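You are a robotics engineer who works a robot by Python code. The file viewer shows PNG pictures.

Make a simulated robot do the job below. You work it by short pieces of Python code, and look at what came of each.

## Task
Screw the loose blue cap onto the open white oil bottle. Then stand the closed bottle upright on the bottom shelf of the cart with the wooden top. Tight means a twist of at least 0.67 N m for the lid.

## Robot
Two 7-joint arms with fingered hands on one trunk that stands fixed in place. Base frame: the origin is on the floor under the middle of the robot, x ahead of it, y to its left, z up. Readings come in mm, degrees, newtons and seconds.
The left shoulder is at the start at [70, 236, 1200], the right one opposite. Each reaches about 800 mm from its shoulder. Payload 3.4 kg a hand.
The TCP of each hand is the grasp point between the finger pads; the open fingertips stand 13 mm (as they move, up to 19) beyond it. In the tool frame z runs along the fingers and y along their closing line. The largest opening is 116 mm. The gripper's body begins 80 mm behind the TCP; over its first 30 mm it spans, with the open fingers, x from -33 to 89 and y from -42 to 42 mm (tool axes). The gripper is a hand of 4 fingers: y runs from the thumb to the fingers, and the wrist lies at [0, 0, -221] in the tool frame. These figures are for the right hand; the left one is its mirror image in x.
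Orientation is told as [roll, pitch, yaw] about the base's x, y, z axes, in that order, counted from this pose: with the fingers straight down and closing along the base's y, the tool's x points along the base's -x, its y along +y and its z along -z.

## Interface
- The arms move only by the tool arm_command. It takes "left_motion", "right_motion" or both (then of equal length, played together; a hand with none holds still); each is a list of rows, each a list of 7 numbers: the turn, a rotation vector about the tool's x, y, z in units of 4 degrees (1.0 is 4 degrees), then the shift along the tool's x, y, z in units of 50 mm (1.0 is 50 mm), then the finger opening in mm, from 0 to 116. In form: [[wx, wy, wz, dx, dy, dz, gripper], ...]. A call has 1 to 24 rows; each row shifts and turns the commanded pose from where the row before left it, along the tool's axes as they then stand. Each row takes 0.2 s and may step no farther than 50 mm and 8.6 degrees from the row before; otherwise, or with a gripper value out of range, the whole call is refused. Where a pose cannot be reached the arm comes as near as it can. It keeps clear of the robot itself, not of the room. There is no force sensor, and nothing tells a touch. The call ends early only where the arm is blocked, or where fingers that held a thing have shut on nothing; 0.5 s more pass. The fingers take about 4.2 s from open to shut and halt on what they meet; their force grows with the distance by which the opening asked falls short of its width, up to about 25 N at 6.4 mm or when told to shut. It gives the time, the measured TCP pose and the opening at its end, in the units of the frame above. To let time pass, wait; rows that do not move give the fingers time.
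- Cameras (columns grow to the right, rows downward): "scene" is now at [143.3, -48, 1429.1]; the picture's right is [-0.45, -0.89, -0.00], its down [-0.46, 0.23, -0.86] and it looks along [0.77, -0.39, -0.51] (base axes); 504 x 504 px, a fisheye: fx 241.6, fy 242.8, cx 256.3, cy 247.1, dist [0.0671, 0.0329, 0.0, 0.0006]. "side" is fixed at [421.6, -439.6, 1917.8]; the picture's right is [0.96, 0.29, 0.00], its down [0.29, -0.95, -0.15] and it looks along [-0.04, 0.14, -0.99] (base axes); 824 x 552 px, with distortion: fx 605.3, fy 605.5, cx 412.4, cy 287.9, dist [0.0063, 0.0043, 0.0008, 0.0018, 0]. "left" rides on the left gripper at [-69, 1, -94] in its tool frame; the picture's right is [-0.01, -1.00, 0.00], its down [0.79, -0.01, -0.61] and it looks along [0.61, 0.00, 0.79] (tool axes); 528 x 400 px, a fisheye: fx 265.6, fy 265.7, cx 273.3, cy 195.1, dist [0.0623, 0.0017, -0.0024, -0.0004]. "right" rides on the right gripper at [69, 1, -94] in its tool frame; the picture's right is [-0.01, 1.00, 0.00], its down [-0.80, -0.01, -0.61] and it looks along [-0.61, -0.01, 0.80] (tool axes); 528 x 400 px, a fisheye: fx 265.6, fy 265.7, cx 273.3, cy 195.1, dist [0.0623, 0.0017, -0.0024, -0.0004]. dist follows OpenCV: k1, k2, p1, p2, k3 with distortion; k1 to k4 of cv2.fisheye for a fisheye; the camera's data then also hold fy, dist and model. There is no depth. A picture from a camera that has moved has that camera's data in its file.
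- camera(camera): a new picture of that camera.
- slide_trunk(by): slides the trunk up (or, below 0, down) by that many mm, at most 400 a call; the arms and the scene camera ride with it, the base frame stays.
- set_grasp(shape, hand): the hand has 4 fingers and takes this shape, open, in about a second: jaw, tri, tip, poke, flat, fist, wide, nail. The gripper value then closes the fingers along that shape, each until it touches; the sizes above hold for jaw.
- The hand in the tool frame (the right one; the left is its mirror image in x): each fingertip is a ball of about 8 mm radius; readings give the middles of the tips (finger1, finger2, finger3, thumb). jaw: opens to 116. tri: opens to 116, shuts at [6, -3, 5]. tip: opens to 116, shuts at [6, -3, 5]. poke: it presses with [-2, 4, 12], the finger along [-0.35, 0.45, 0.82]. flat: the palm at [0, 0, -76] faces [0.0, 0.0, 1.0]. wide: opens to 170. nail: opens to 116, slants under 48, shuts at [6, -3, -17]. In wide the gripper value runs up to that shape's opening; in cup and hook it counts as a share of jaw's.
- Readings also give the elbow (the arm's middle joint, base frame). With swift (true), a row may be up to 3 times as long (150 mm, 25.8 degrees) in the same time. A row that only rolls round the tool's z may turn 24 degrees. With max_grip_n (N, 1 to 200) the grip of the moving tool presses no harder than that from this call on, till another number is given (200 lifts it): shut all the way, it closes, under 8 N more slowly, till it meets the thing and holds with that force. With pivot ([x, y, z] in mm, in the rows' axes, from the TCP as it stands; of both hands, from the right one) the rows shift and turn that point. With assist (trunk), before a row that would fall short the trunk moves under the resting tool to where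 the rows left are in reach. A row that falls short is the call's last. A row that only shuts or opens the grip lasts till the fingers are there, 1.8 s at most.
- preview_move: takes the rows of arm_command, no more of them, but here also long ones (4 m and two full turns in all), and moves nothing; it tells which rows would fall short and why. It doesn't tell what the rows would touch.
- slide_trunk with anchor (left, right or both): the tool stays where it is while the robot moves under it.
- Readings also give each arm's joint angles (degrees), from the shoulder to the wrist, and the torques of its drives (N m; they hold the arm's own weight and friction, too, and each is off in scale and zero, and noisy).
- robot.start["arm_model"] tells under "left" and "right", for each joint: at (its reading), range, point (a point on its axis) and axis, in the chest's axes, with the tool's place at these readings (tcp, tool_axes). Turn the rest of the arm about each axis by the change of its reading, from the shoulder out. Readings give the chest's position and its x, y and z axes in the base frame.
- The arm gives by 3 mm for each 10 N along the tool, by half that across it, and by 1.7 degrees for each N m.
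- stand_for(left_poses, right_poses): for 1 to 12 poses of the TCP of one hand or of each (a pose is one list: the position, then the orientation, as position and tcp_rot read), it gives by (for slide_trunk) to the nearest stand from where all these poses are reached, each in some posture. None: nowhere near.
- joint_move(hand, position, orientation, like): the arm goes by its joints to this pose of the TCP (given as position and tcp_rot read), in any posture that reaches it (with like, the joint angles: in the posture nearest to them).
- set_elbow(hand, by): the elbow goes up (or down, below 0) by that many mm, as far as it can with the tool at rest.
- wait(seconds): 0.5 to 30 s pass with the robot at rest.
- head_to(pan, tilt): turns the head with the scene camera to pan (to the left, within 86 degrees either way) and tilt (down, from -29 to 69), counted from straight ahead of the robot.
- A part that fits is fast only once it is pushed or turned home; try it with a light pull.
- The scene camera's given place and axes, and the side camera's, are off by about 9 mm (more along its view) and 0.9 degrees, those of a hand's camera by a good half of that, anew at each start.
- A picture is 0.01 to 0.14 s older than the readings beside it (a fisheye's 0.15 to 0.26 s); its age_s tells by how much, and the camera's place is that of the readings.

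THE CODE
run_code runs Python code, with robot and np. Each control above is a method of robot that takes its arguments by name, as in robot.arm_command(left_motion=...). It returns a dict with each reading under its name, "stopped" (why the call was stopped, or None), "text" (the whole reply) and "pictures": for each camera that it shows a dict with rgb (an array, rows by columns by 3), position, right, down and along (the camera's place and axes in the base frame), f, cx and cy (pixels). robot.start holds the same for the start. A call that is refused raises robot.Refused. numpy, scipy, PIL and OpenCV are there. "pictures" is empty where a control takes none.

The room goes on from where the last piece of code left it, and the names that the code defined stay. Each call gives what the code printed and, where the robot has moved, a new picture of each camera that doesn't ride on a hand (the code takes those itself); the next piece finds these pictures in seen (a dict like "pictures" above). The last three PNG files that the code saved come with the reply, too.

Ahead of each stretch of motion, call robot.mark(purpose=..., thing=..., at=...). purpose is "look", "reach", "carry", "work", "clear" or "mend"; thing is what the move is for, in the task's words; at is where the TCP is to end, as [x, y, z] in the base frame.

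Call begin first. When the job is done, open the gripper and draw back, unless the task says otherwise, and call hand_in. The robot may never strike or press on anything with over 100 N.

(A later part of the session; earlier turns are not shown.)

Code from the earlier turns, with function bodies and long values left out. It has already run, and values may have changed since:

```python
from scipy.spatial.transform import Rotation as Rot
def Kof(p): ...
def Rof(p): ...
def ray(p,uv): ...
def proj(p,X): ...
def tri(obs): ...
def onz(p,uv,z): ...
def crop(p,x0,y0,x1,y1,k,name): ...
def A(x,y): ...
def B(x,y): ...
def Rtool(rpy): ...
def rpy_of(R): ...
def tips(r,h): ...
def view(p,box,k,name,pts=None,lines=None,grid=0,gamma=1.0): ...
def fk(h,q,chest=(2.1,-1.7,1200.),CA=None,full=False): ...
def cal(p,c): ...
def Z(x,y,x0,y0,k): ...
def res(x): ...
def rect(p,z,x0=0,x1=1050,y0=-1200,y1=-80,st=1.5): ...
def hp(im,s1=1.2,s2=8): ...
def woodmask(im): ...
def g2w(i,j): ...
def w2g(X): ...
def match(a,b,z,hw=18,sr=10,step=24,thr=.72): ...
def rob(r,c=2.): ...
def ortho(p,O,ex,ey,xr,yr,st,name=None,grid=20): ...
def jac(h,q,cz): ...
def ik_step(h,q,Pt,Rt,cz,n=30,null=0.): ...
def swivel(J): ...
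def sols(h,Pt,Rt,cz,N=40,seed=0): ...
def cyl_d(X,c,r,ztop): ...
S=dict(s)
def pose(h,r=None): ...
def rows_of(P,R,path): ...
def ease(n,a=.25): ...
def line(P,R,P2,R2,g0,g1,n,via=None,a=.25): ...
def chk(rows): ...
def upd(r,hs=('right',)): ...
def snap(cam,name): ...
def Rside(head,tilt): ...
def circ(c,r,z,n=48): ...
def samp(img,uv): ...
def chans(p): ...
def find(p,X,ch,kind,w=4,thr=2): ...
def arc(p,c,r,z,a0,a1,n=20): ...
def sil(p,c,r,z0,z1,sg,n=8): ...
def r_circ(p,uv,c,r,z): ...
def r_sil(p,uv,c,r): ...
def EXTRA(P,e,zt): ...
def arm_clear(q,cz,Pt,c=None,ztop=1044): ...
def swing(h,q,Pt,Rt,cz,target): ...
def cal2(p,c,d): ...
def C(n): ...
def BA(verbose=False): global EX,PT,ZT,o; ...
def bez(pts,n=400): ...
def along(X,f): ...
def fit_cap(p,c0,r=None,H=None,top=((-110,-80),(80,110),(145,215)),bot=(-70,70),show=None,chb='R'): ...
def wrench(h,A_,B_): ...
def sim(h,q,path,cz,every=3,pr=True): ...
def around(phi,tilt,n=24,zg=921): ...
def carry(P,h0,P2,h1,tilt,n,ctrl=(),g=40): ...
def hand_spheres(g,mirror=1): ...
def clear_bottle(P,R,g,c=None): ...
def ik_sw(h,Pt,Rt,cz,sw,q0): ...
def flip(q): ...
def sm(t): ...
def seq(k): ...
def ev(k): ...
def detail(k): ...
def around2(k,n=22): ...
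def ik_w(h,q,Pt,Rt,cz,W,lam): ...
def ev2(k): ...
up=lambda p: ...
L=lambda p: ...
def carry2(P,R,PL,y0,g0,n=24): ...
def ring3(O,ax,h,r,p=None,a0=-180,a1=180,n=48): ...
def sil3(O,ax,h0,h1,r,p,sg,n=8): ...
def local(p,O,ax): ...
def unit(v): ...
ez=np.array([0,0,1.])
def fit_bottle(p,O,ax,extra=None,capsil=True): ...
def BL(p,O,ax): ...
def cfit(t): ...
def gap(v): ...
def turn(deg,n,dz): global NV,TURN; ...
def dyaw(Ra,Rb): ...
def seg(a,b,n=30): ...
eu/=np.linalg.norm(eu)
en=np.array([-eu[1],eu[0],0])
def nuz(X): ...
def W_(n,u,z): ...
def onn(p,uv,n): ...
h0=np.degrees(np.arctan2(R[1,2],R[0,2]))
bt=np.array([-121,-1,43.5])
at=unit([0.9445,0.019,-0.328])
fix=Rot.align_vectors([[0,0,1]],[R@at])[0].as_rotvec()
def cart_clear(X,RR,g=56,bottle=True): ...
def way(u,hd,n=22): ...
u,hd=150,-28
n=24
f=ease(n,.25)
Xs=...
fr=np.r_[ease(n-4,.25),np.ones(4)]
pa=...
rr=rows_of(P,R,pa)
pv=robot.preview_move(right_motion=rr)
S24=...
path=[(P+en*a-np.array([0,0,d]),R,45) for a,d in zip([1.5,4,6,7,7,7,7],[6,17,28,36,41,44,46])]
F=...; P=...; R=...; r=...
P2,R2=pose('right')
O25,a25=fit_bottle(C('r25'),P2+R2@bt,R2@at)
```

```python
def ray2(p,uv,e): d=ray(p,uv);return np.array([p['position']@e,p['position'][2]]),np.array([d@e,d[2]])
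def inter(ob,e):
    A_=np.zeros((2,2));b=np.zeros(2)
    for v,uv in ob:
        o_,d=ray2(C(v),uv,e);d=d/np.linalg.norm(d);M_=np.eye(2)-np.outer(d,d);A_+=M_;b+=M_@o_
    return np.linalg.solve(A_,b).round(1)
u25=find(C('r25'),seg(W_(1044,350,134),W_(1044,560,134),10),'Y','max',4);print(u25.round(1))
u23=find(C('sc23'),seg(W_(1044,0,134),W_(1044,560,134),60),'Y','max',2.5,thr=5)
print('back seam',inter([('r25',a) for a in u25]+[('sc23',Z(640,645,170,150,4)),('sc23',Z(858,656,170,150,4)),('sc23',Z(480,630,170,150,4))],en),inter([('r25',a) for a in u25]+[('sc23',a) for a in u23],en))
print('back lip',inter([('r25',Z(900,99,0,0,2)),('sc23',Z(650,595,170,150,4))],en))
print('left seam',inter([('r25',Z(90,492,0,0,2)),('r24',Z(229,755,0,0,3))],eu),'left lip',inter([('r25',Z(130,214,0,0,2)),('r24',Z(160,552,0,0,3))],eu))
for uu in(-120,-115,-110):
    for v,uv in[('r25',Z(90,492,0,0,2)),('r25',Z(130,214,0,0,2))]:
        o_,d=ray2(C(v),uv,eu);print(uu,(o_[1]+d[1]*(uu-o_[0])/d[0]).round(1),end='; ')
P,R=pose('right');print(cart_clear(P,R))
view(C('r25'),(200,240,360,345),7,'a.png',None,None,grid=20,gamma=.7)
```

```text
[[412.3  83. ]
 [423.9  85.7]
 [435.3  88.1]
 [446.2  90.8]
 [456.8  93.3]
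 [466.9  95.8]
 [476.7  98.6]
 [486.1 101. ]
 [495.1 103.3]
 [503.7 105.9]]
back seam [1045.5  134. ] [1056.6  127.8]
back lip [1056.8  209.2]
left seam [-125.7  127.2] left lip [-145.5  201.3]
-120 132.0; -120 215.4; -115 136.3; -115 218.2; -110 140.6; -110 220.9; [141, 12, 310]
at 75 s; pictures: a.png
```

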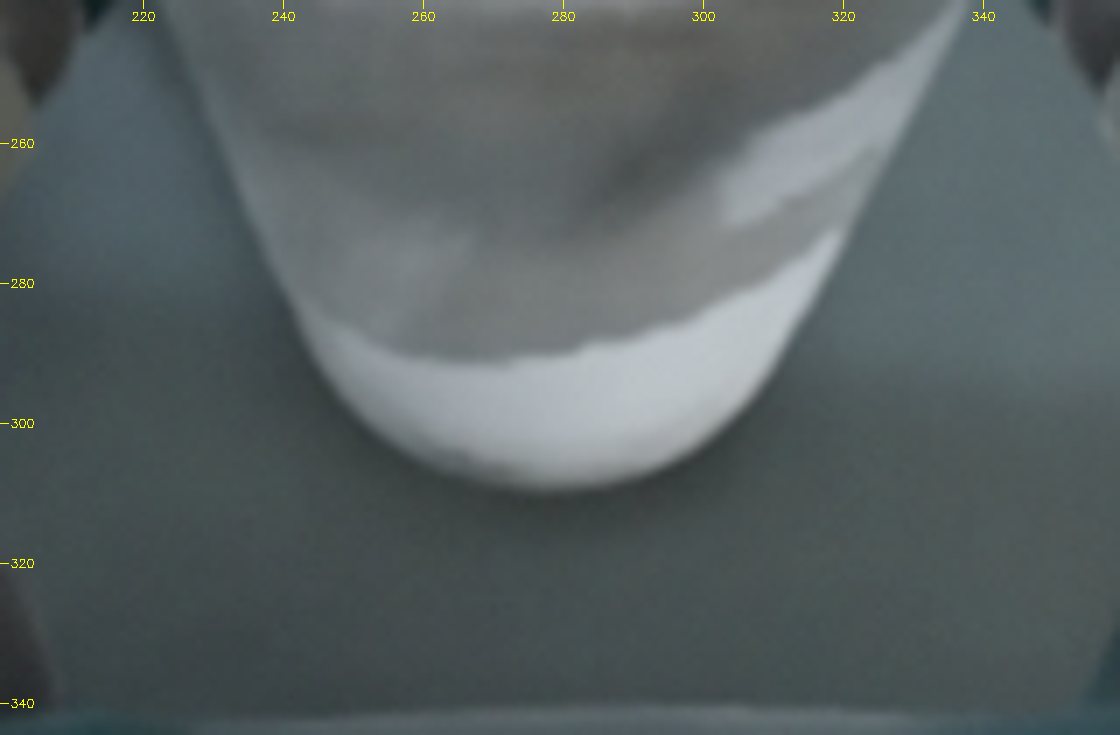

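```python
S25=dict(S)
for d in(3.5,2.5,2.5):
    P,R=pose('right');r=upd(robot.arm_command(right_motion=rows_of(P,R,[(P-[0,0,d],R,45)])));F=wrench('right',S,S25);print(F)
    if F[2]>2.5 or r['stopped']: break
snap('right','r26');snap('left','l26')
P2,R2=pose('right');O26,a26=fit_bottle(C('r26'),P2+R2@bt,R2@at);print(nuz(O26),nuz(P2+R2@bt),gap('r25'),gap('r26'))
view(C('r26'),(0,0,528,400),2,'a.png',None,None,grid=20,gamma=.7)
view(C('l26'),(410,20,528,170),7,'c.png',None,None,grid=20,gamma=.7)
```

```text
t 75.8 stopped None chest [2.5, -1.8, 799.9]
  right position [480.8, -518.7, 258.7]
  right tcp_rot [2.2, 71.1, 154.4]
  right grip_width 55.9
  right fingertips [[19.0, 36.8, 4.3], [-19.3, 37.4, 3.9], [-18.7, -36.1, 3.5], [17.4, -35.3, 4.0]]
  right joint angles [13.0, 42.2, -61.0, 47.5, -69.3, -43.6, -114.9]
  right joint torques [5.46, 7.99, 3.61, -0.29, -0.18, -1.3, -0.08]
  right elbow [131.5, -401.0, 590.7]
  swivel 103
[-1.5  1.1  3.7]
fit [ 482.1 -521.3  130.6] tilt [-0.32  0.01] rms 0.57
[693.9 150.5 130.6] [693.4 149.4 130.1] (np.float64(106.6), np.float64(111.2), np.float64(4.6)) (np.float64(106.6), np.float64(111.2), np.float64(4.6))
at 76 s; pictures: scene, side, a.png, c.png
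```

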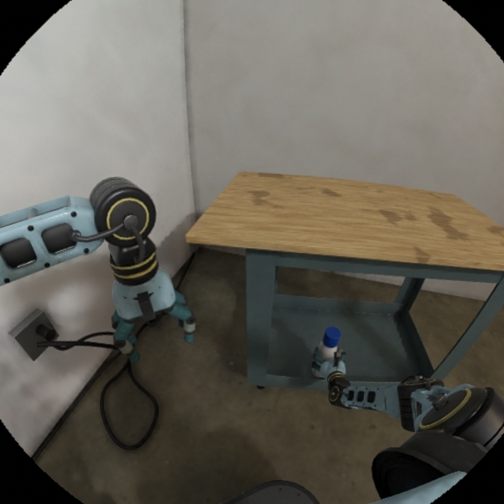

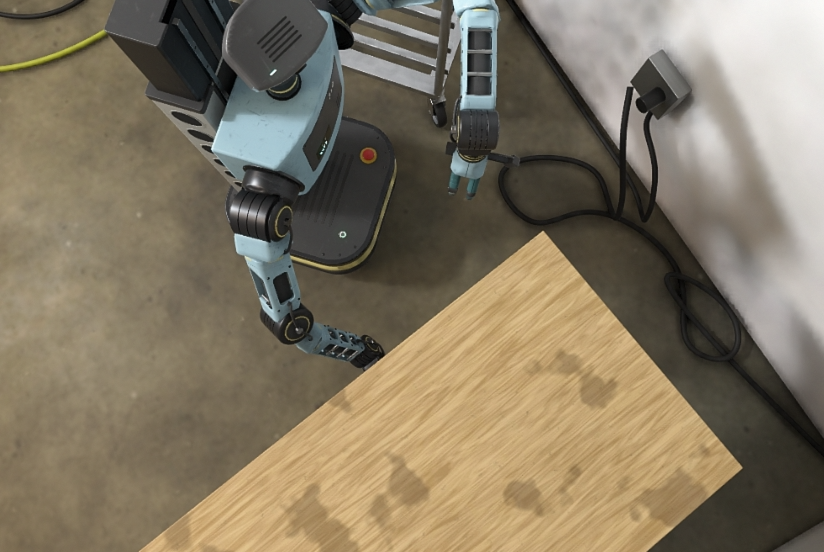

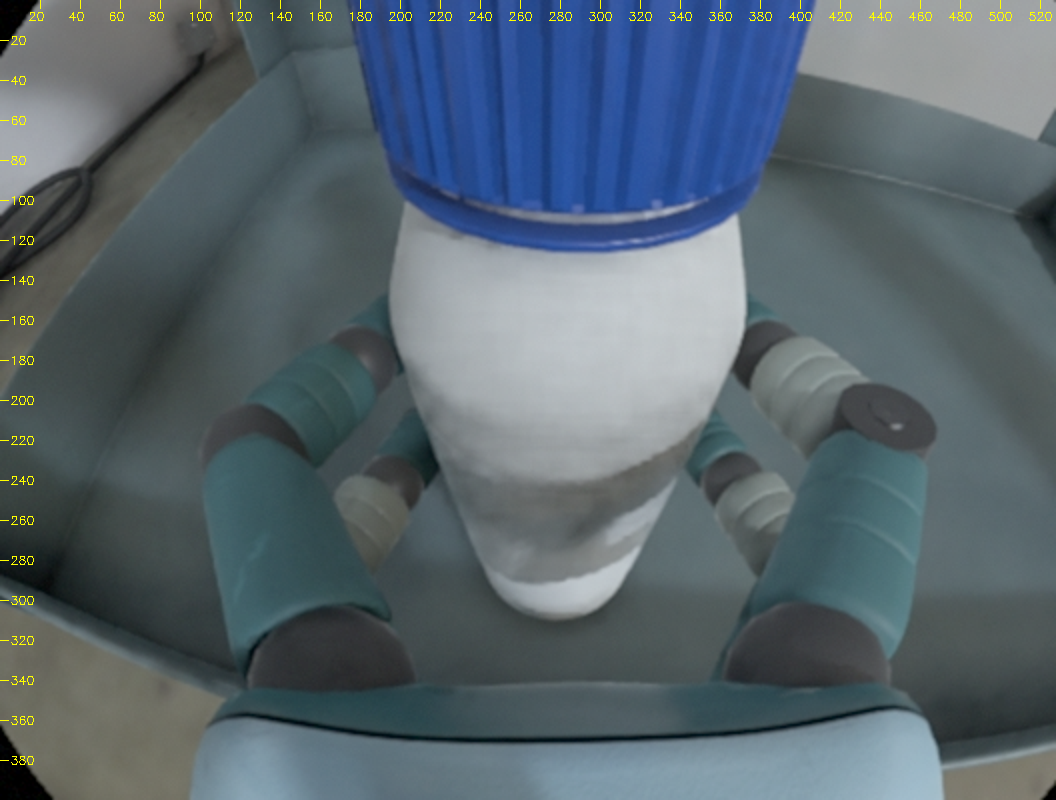

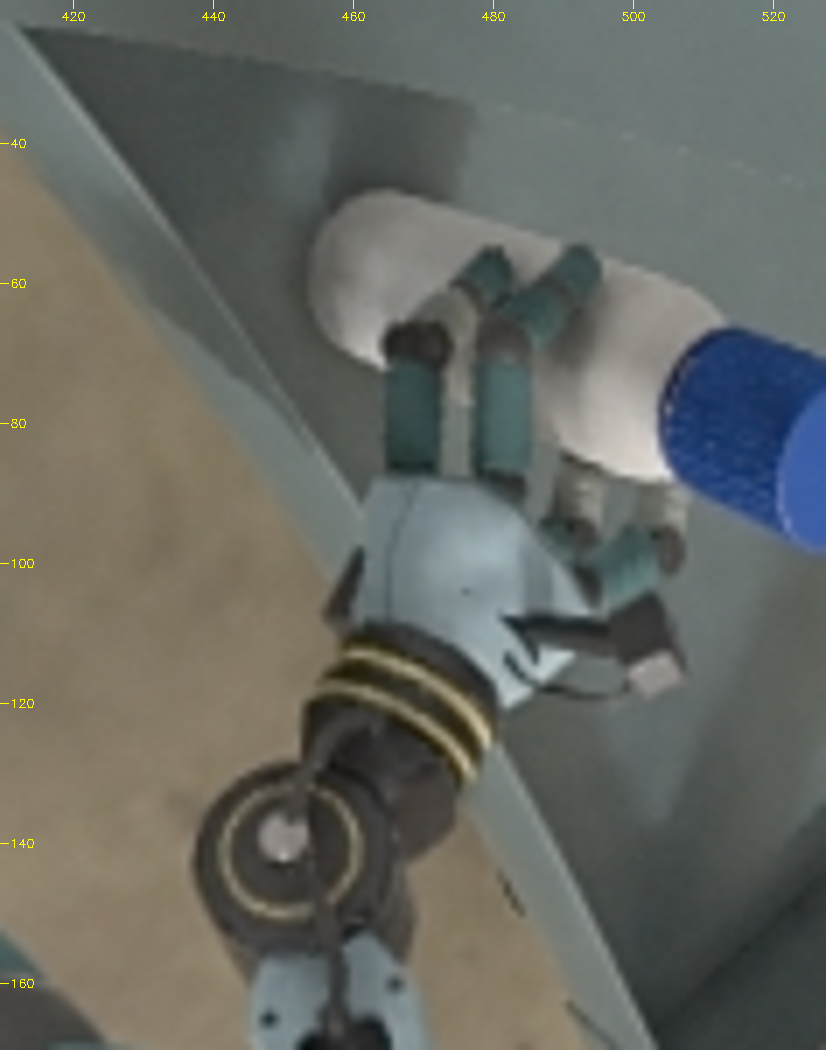

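```python
P,R=pose('right');E=P-R[:,2]*165+[0,0,45]
bk=line(P,R,E,R,100,108,9,a=.35)
print(np.array([cart_clear(X,RR,g,False) for X,RR,g in bk]).T,nuz(E))
rr=rows_of(P,R,bk);chk(rr);pv=robot.preview_move(right_motion=rr);print(pv['text'])
robot.mark(purpose="clear",thing="closed white oil bottle",at=E.round().tolist())
r=upd(robot.arm_command(right_motion=[[0,0,0,0,0,0,100]]))
if 'every row' in pv['text'] and S['right_grip_width']>92:
    r=upd(robot.arm_command(right_motion=rr))
snap('right','r27');snap('left','l27');snap('scene','sc27')
Of=np.r_[O26[:2],130]
view(C('r27'),(0,0,528,400),2,'a.png',None,None,grid=20,gamma=.7)
view(C('sc27'),(230,260,460,420),5,'b.png',None,BL(C('sc27'),Of,ez),grid=20,gamma=.7)
view(C('l27'),(410,20,528,170),7,'c.png',None,BL(C('l27'),Of,ez),grid=20,gamma=.7)
```

```text
[[142 143 146 148 151 155 161 166 168]
 [ 16  27  34  44  60  80  99 111 116]
 [309 301 289 275 265 258 254 253 253]] [536.4 168.3 357.1]
9 rows; max turn 0.0 max step 31.50757705956686
every row is in reach
right fingertips at the last pose, as now bent (base frame): [[335.0, -483.0, 373.0], [324.0, -478.0, 337.0], [358.0, -413.0, 336.0], [368.0, -419.0, 371.0]]
t 77.0 stopped None chest [2.3, -1.6, 799.8]
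  right position [481.8, -519.6, 256.6]
  right tcp_rot [2.6, 71.1, 154.7]
  right grip_width 100.7
  right fingertips [[19.2, 57.9, 5.6], [-19.7, 58.3, 5.4], [-19.5, -58.6, 4.6], [17.4, -58.1, 4.8]]
  right joint angles [13.3, 41.8, -61.2, 46.6, -69.7, -43.4, -114.4]
  right joint torques [4.6, 6.97, 2.94, 0.24, -0.11, -0.93, -0.05]
  right elbow [137.4, -400.4, 588.5]
  swivel 103
t 79.3 stopped None chest [2.0, -1.7, 799.8]
  right position [343.1, -447.6, 354.6]
  right tcp_rot [2.6, 70.9, 154.8]
  right grip_width 106.9
  right fingertips [[19.2, 62.8, 4.8], [-18.9, 61.5, 4.3], [-18.4, -62.0, 5.5], [18.4, -62.5, 4.6]]
  right joint angles [-13.6, 69.8, -58.5, 104.8, -54.8, -72.6, -131.2]
  right joint torques [1.29, 7.91, 2.58, 1.78, -0.37, -0.88, -0.04]
  right elbow [53.9, -482.6, 682.2]
  swivel 130
at 79 s; pictures: scene, side, a.png, b.png, c.png
```

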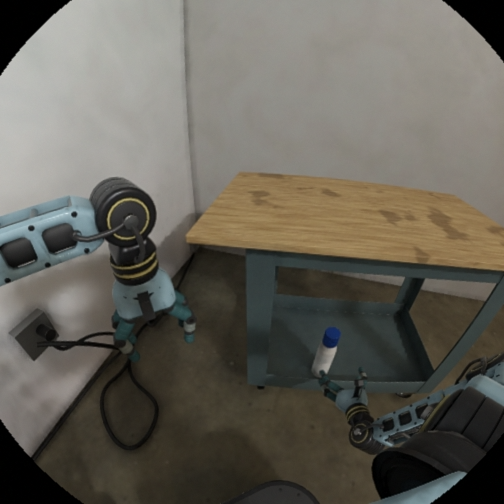

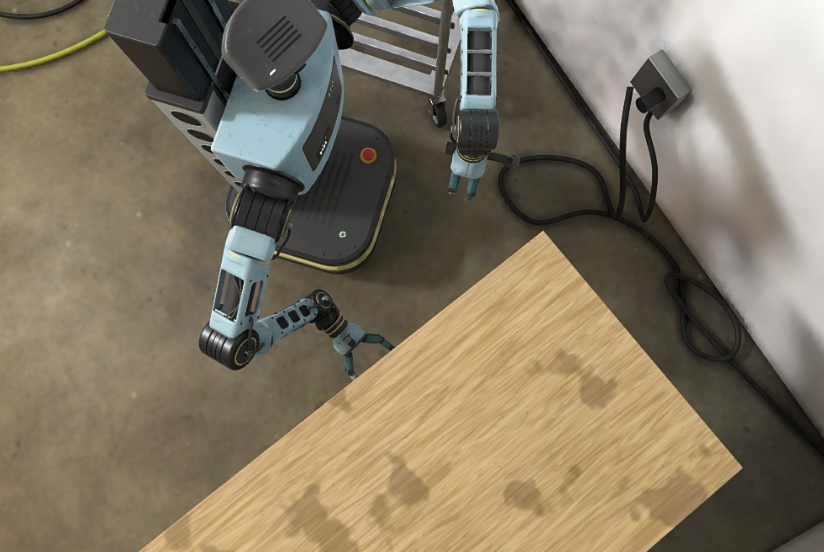

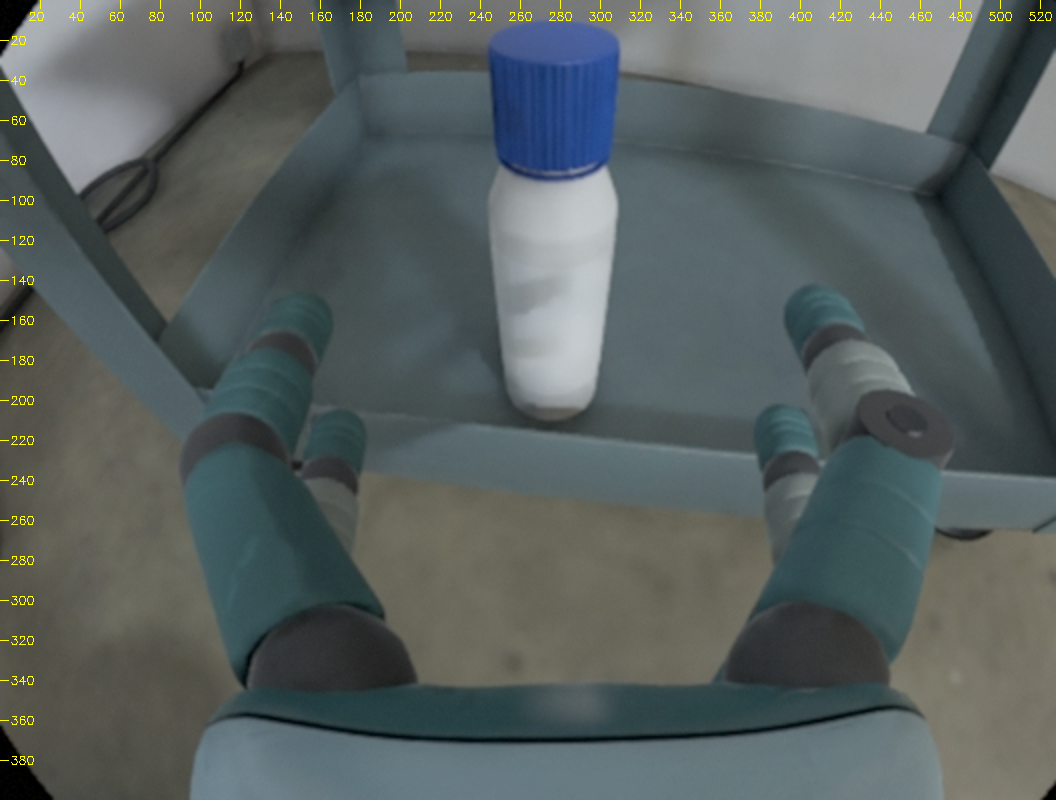

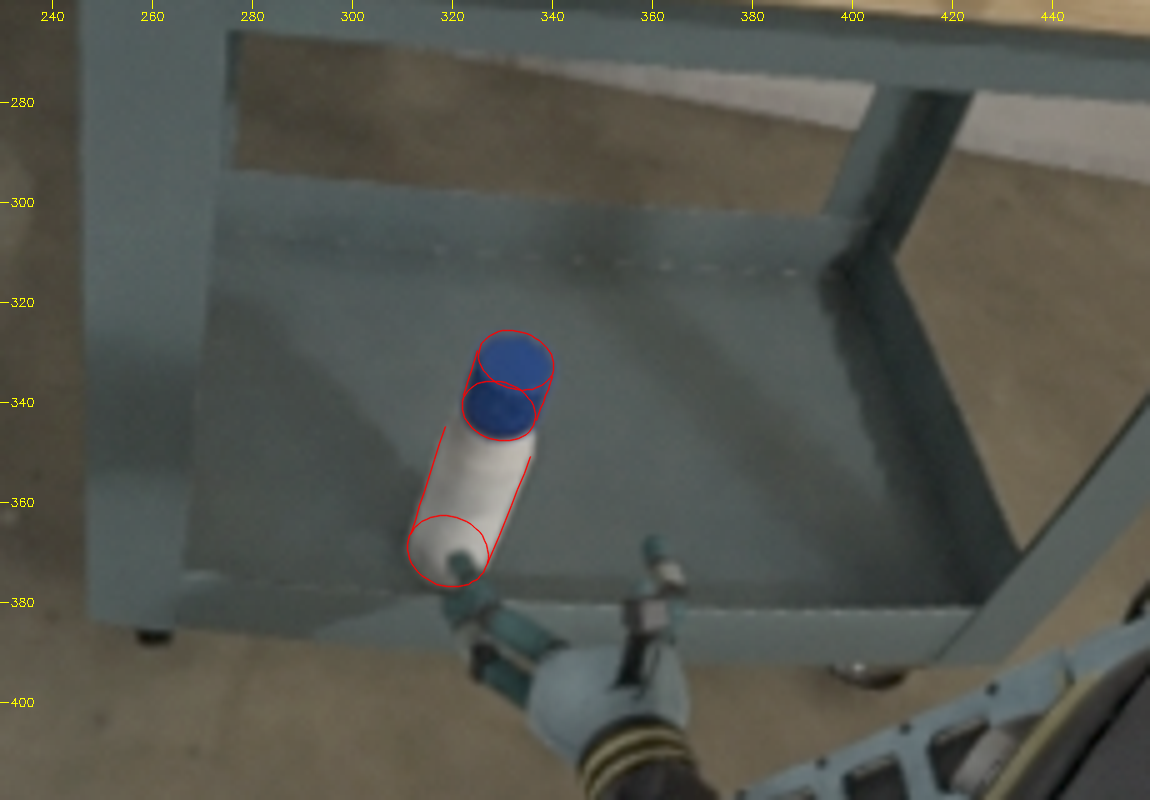

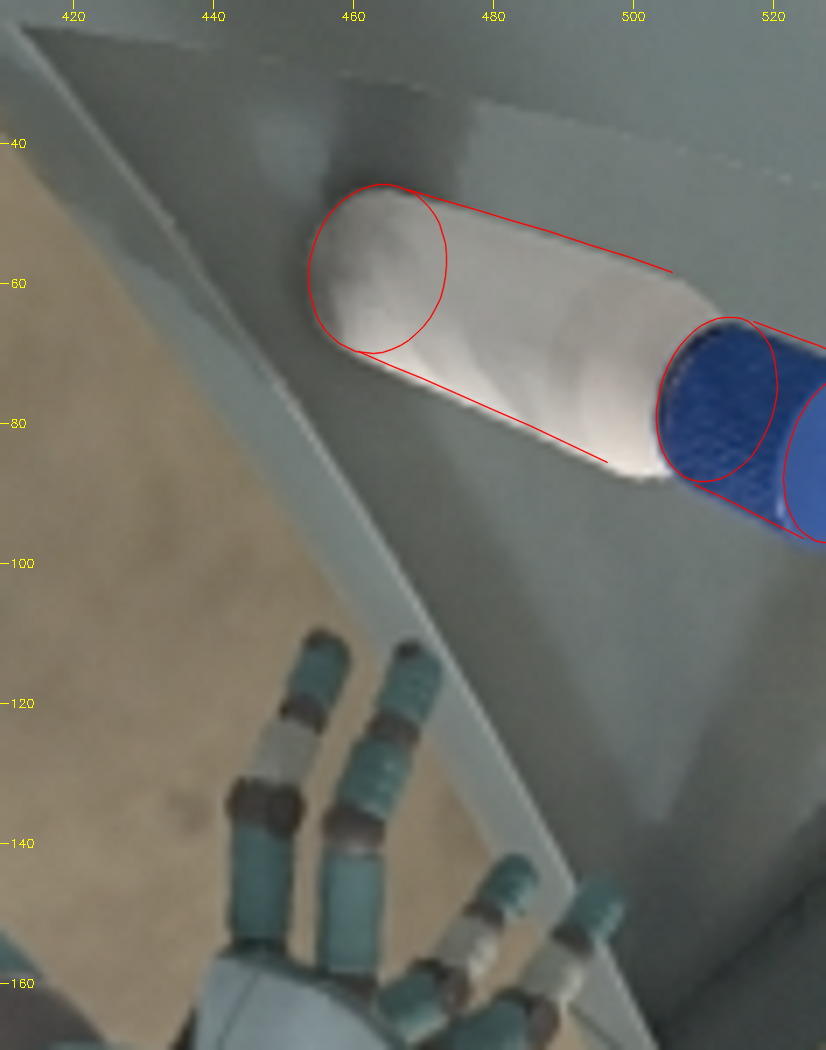

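Request:
hand_in()

```text
Handed in.
```

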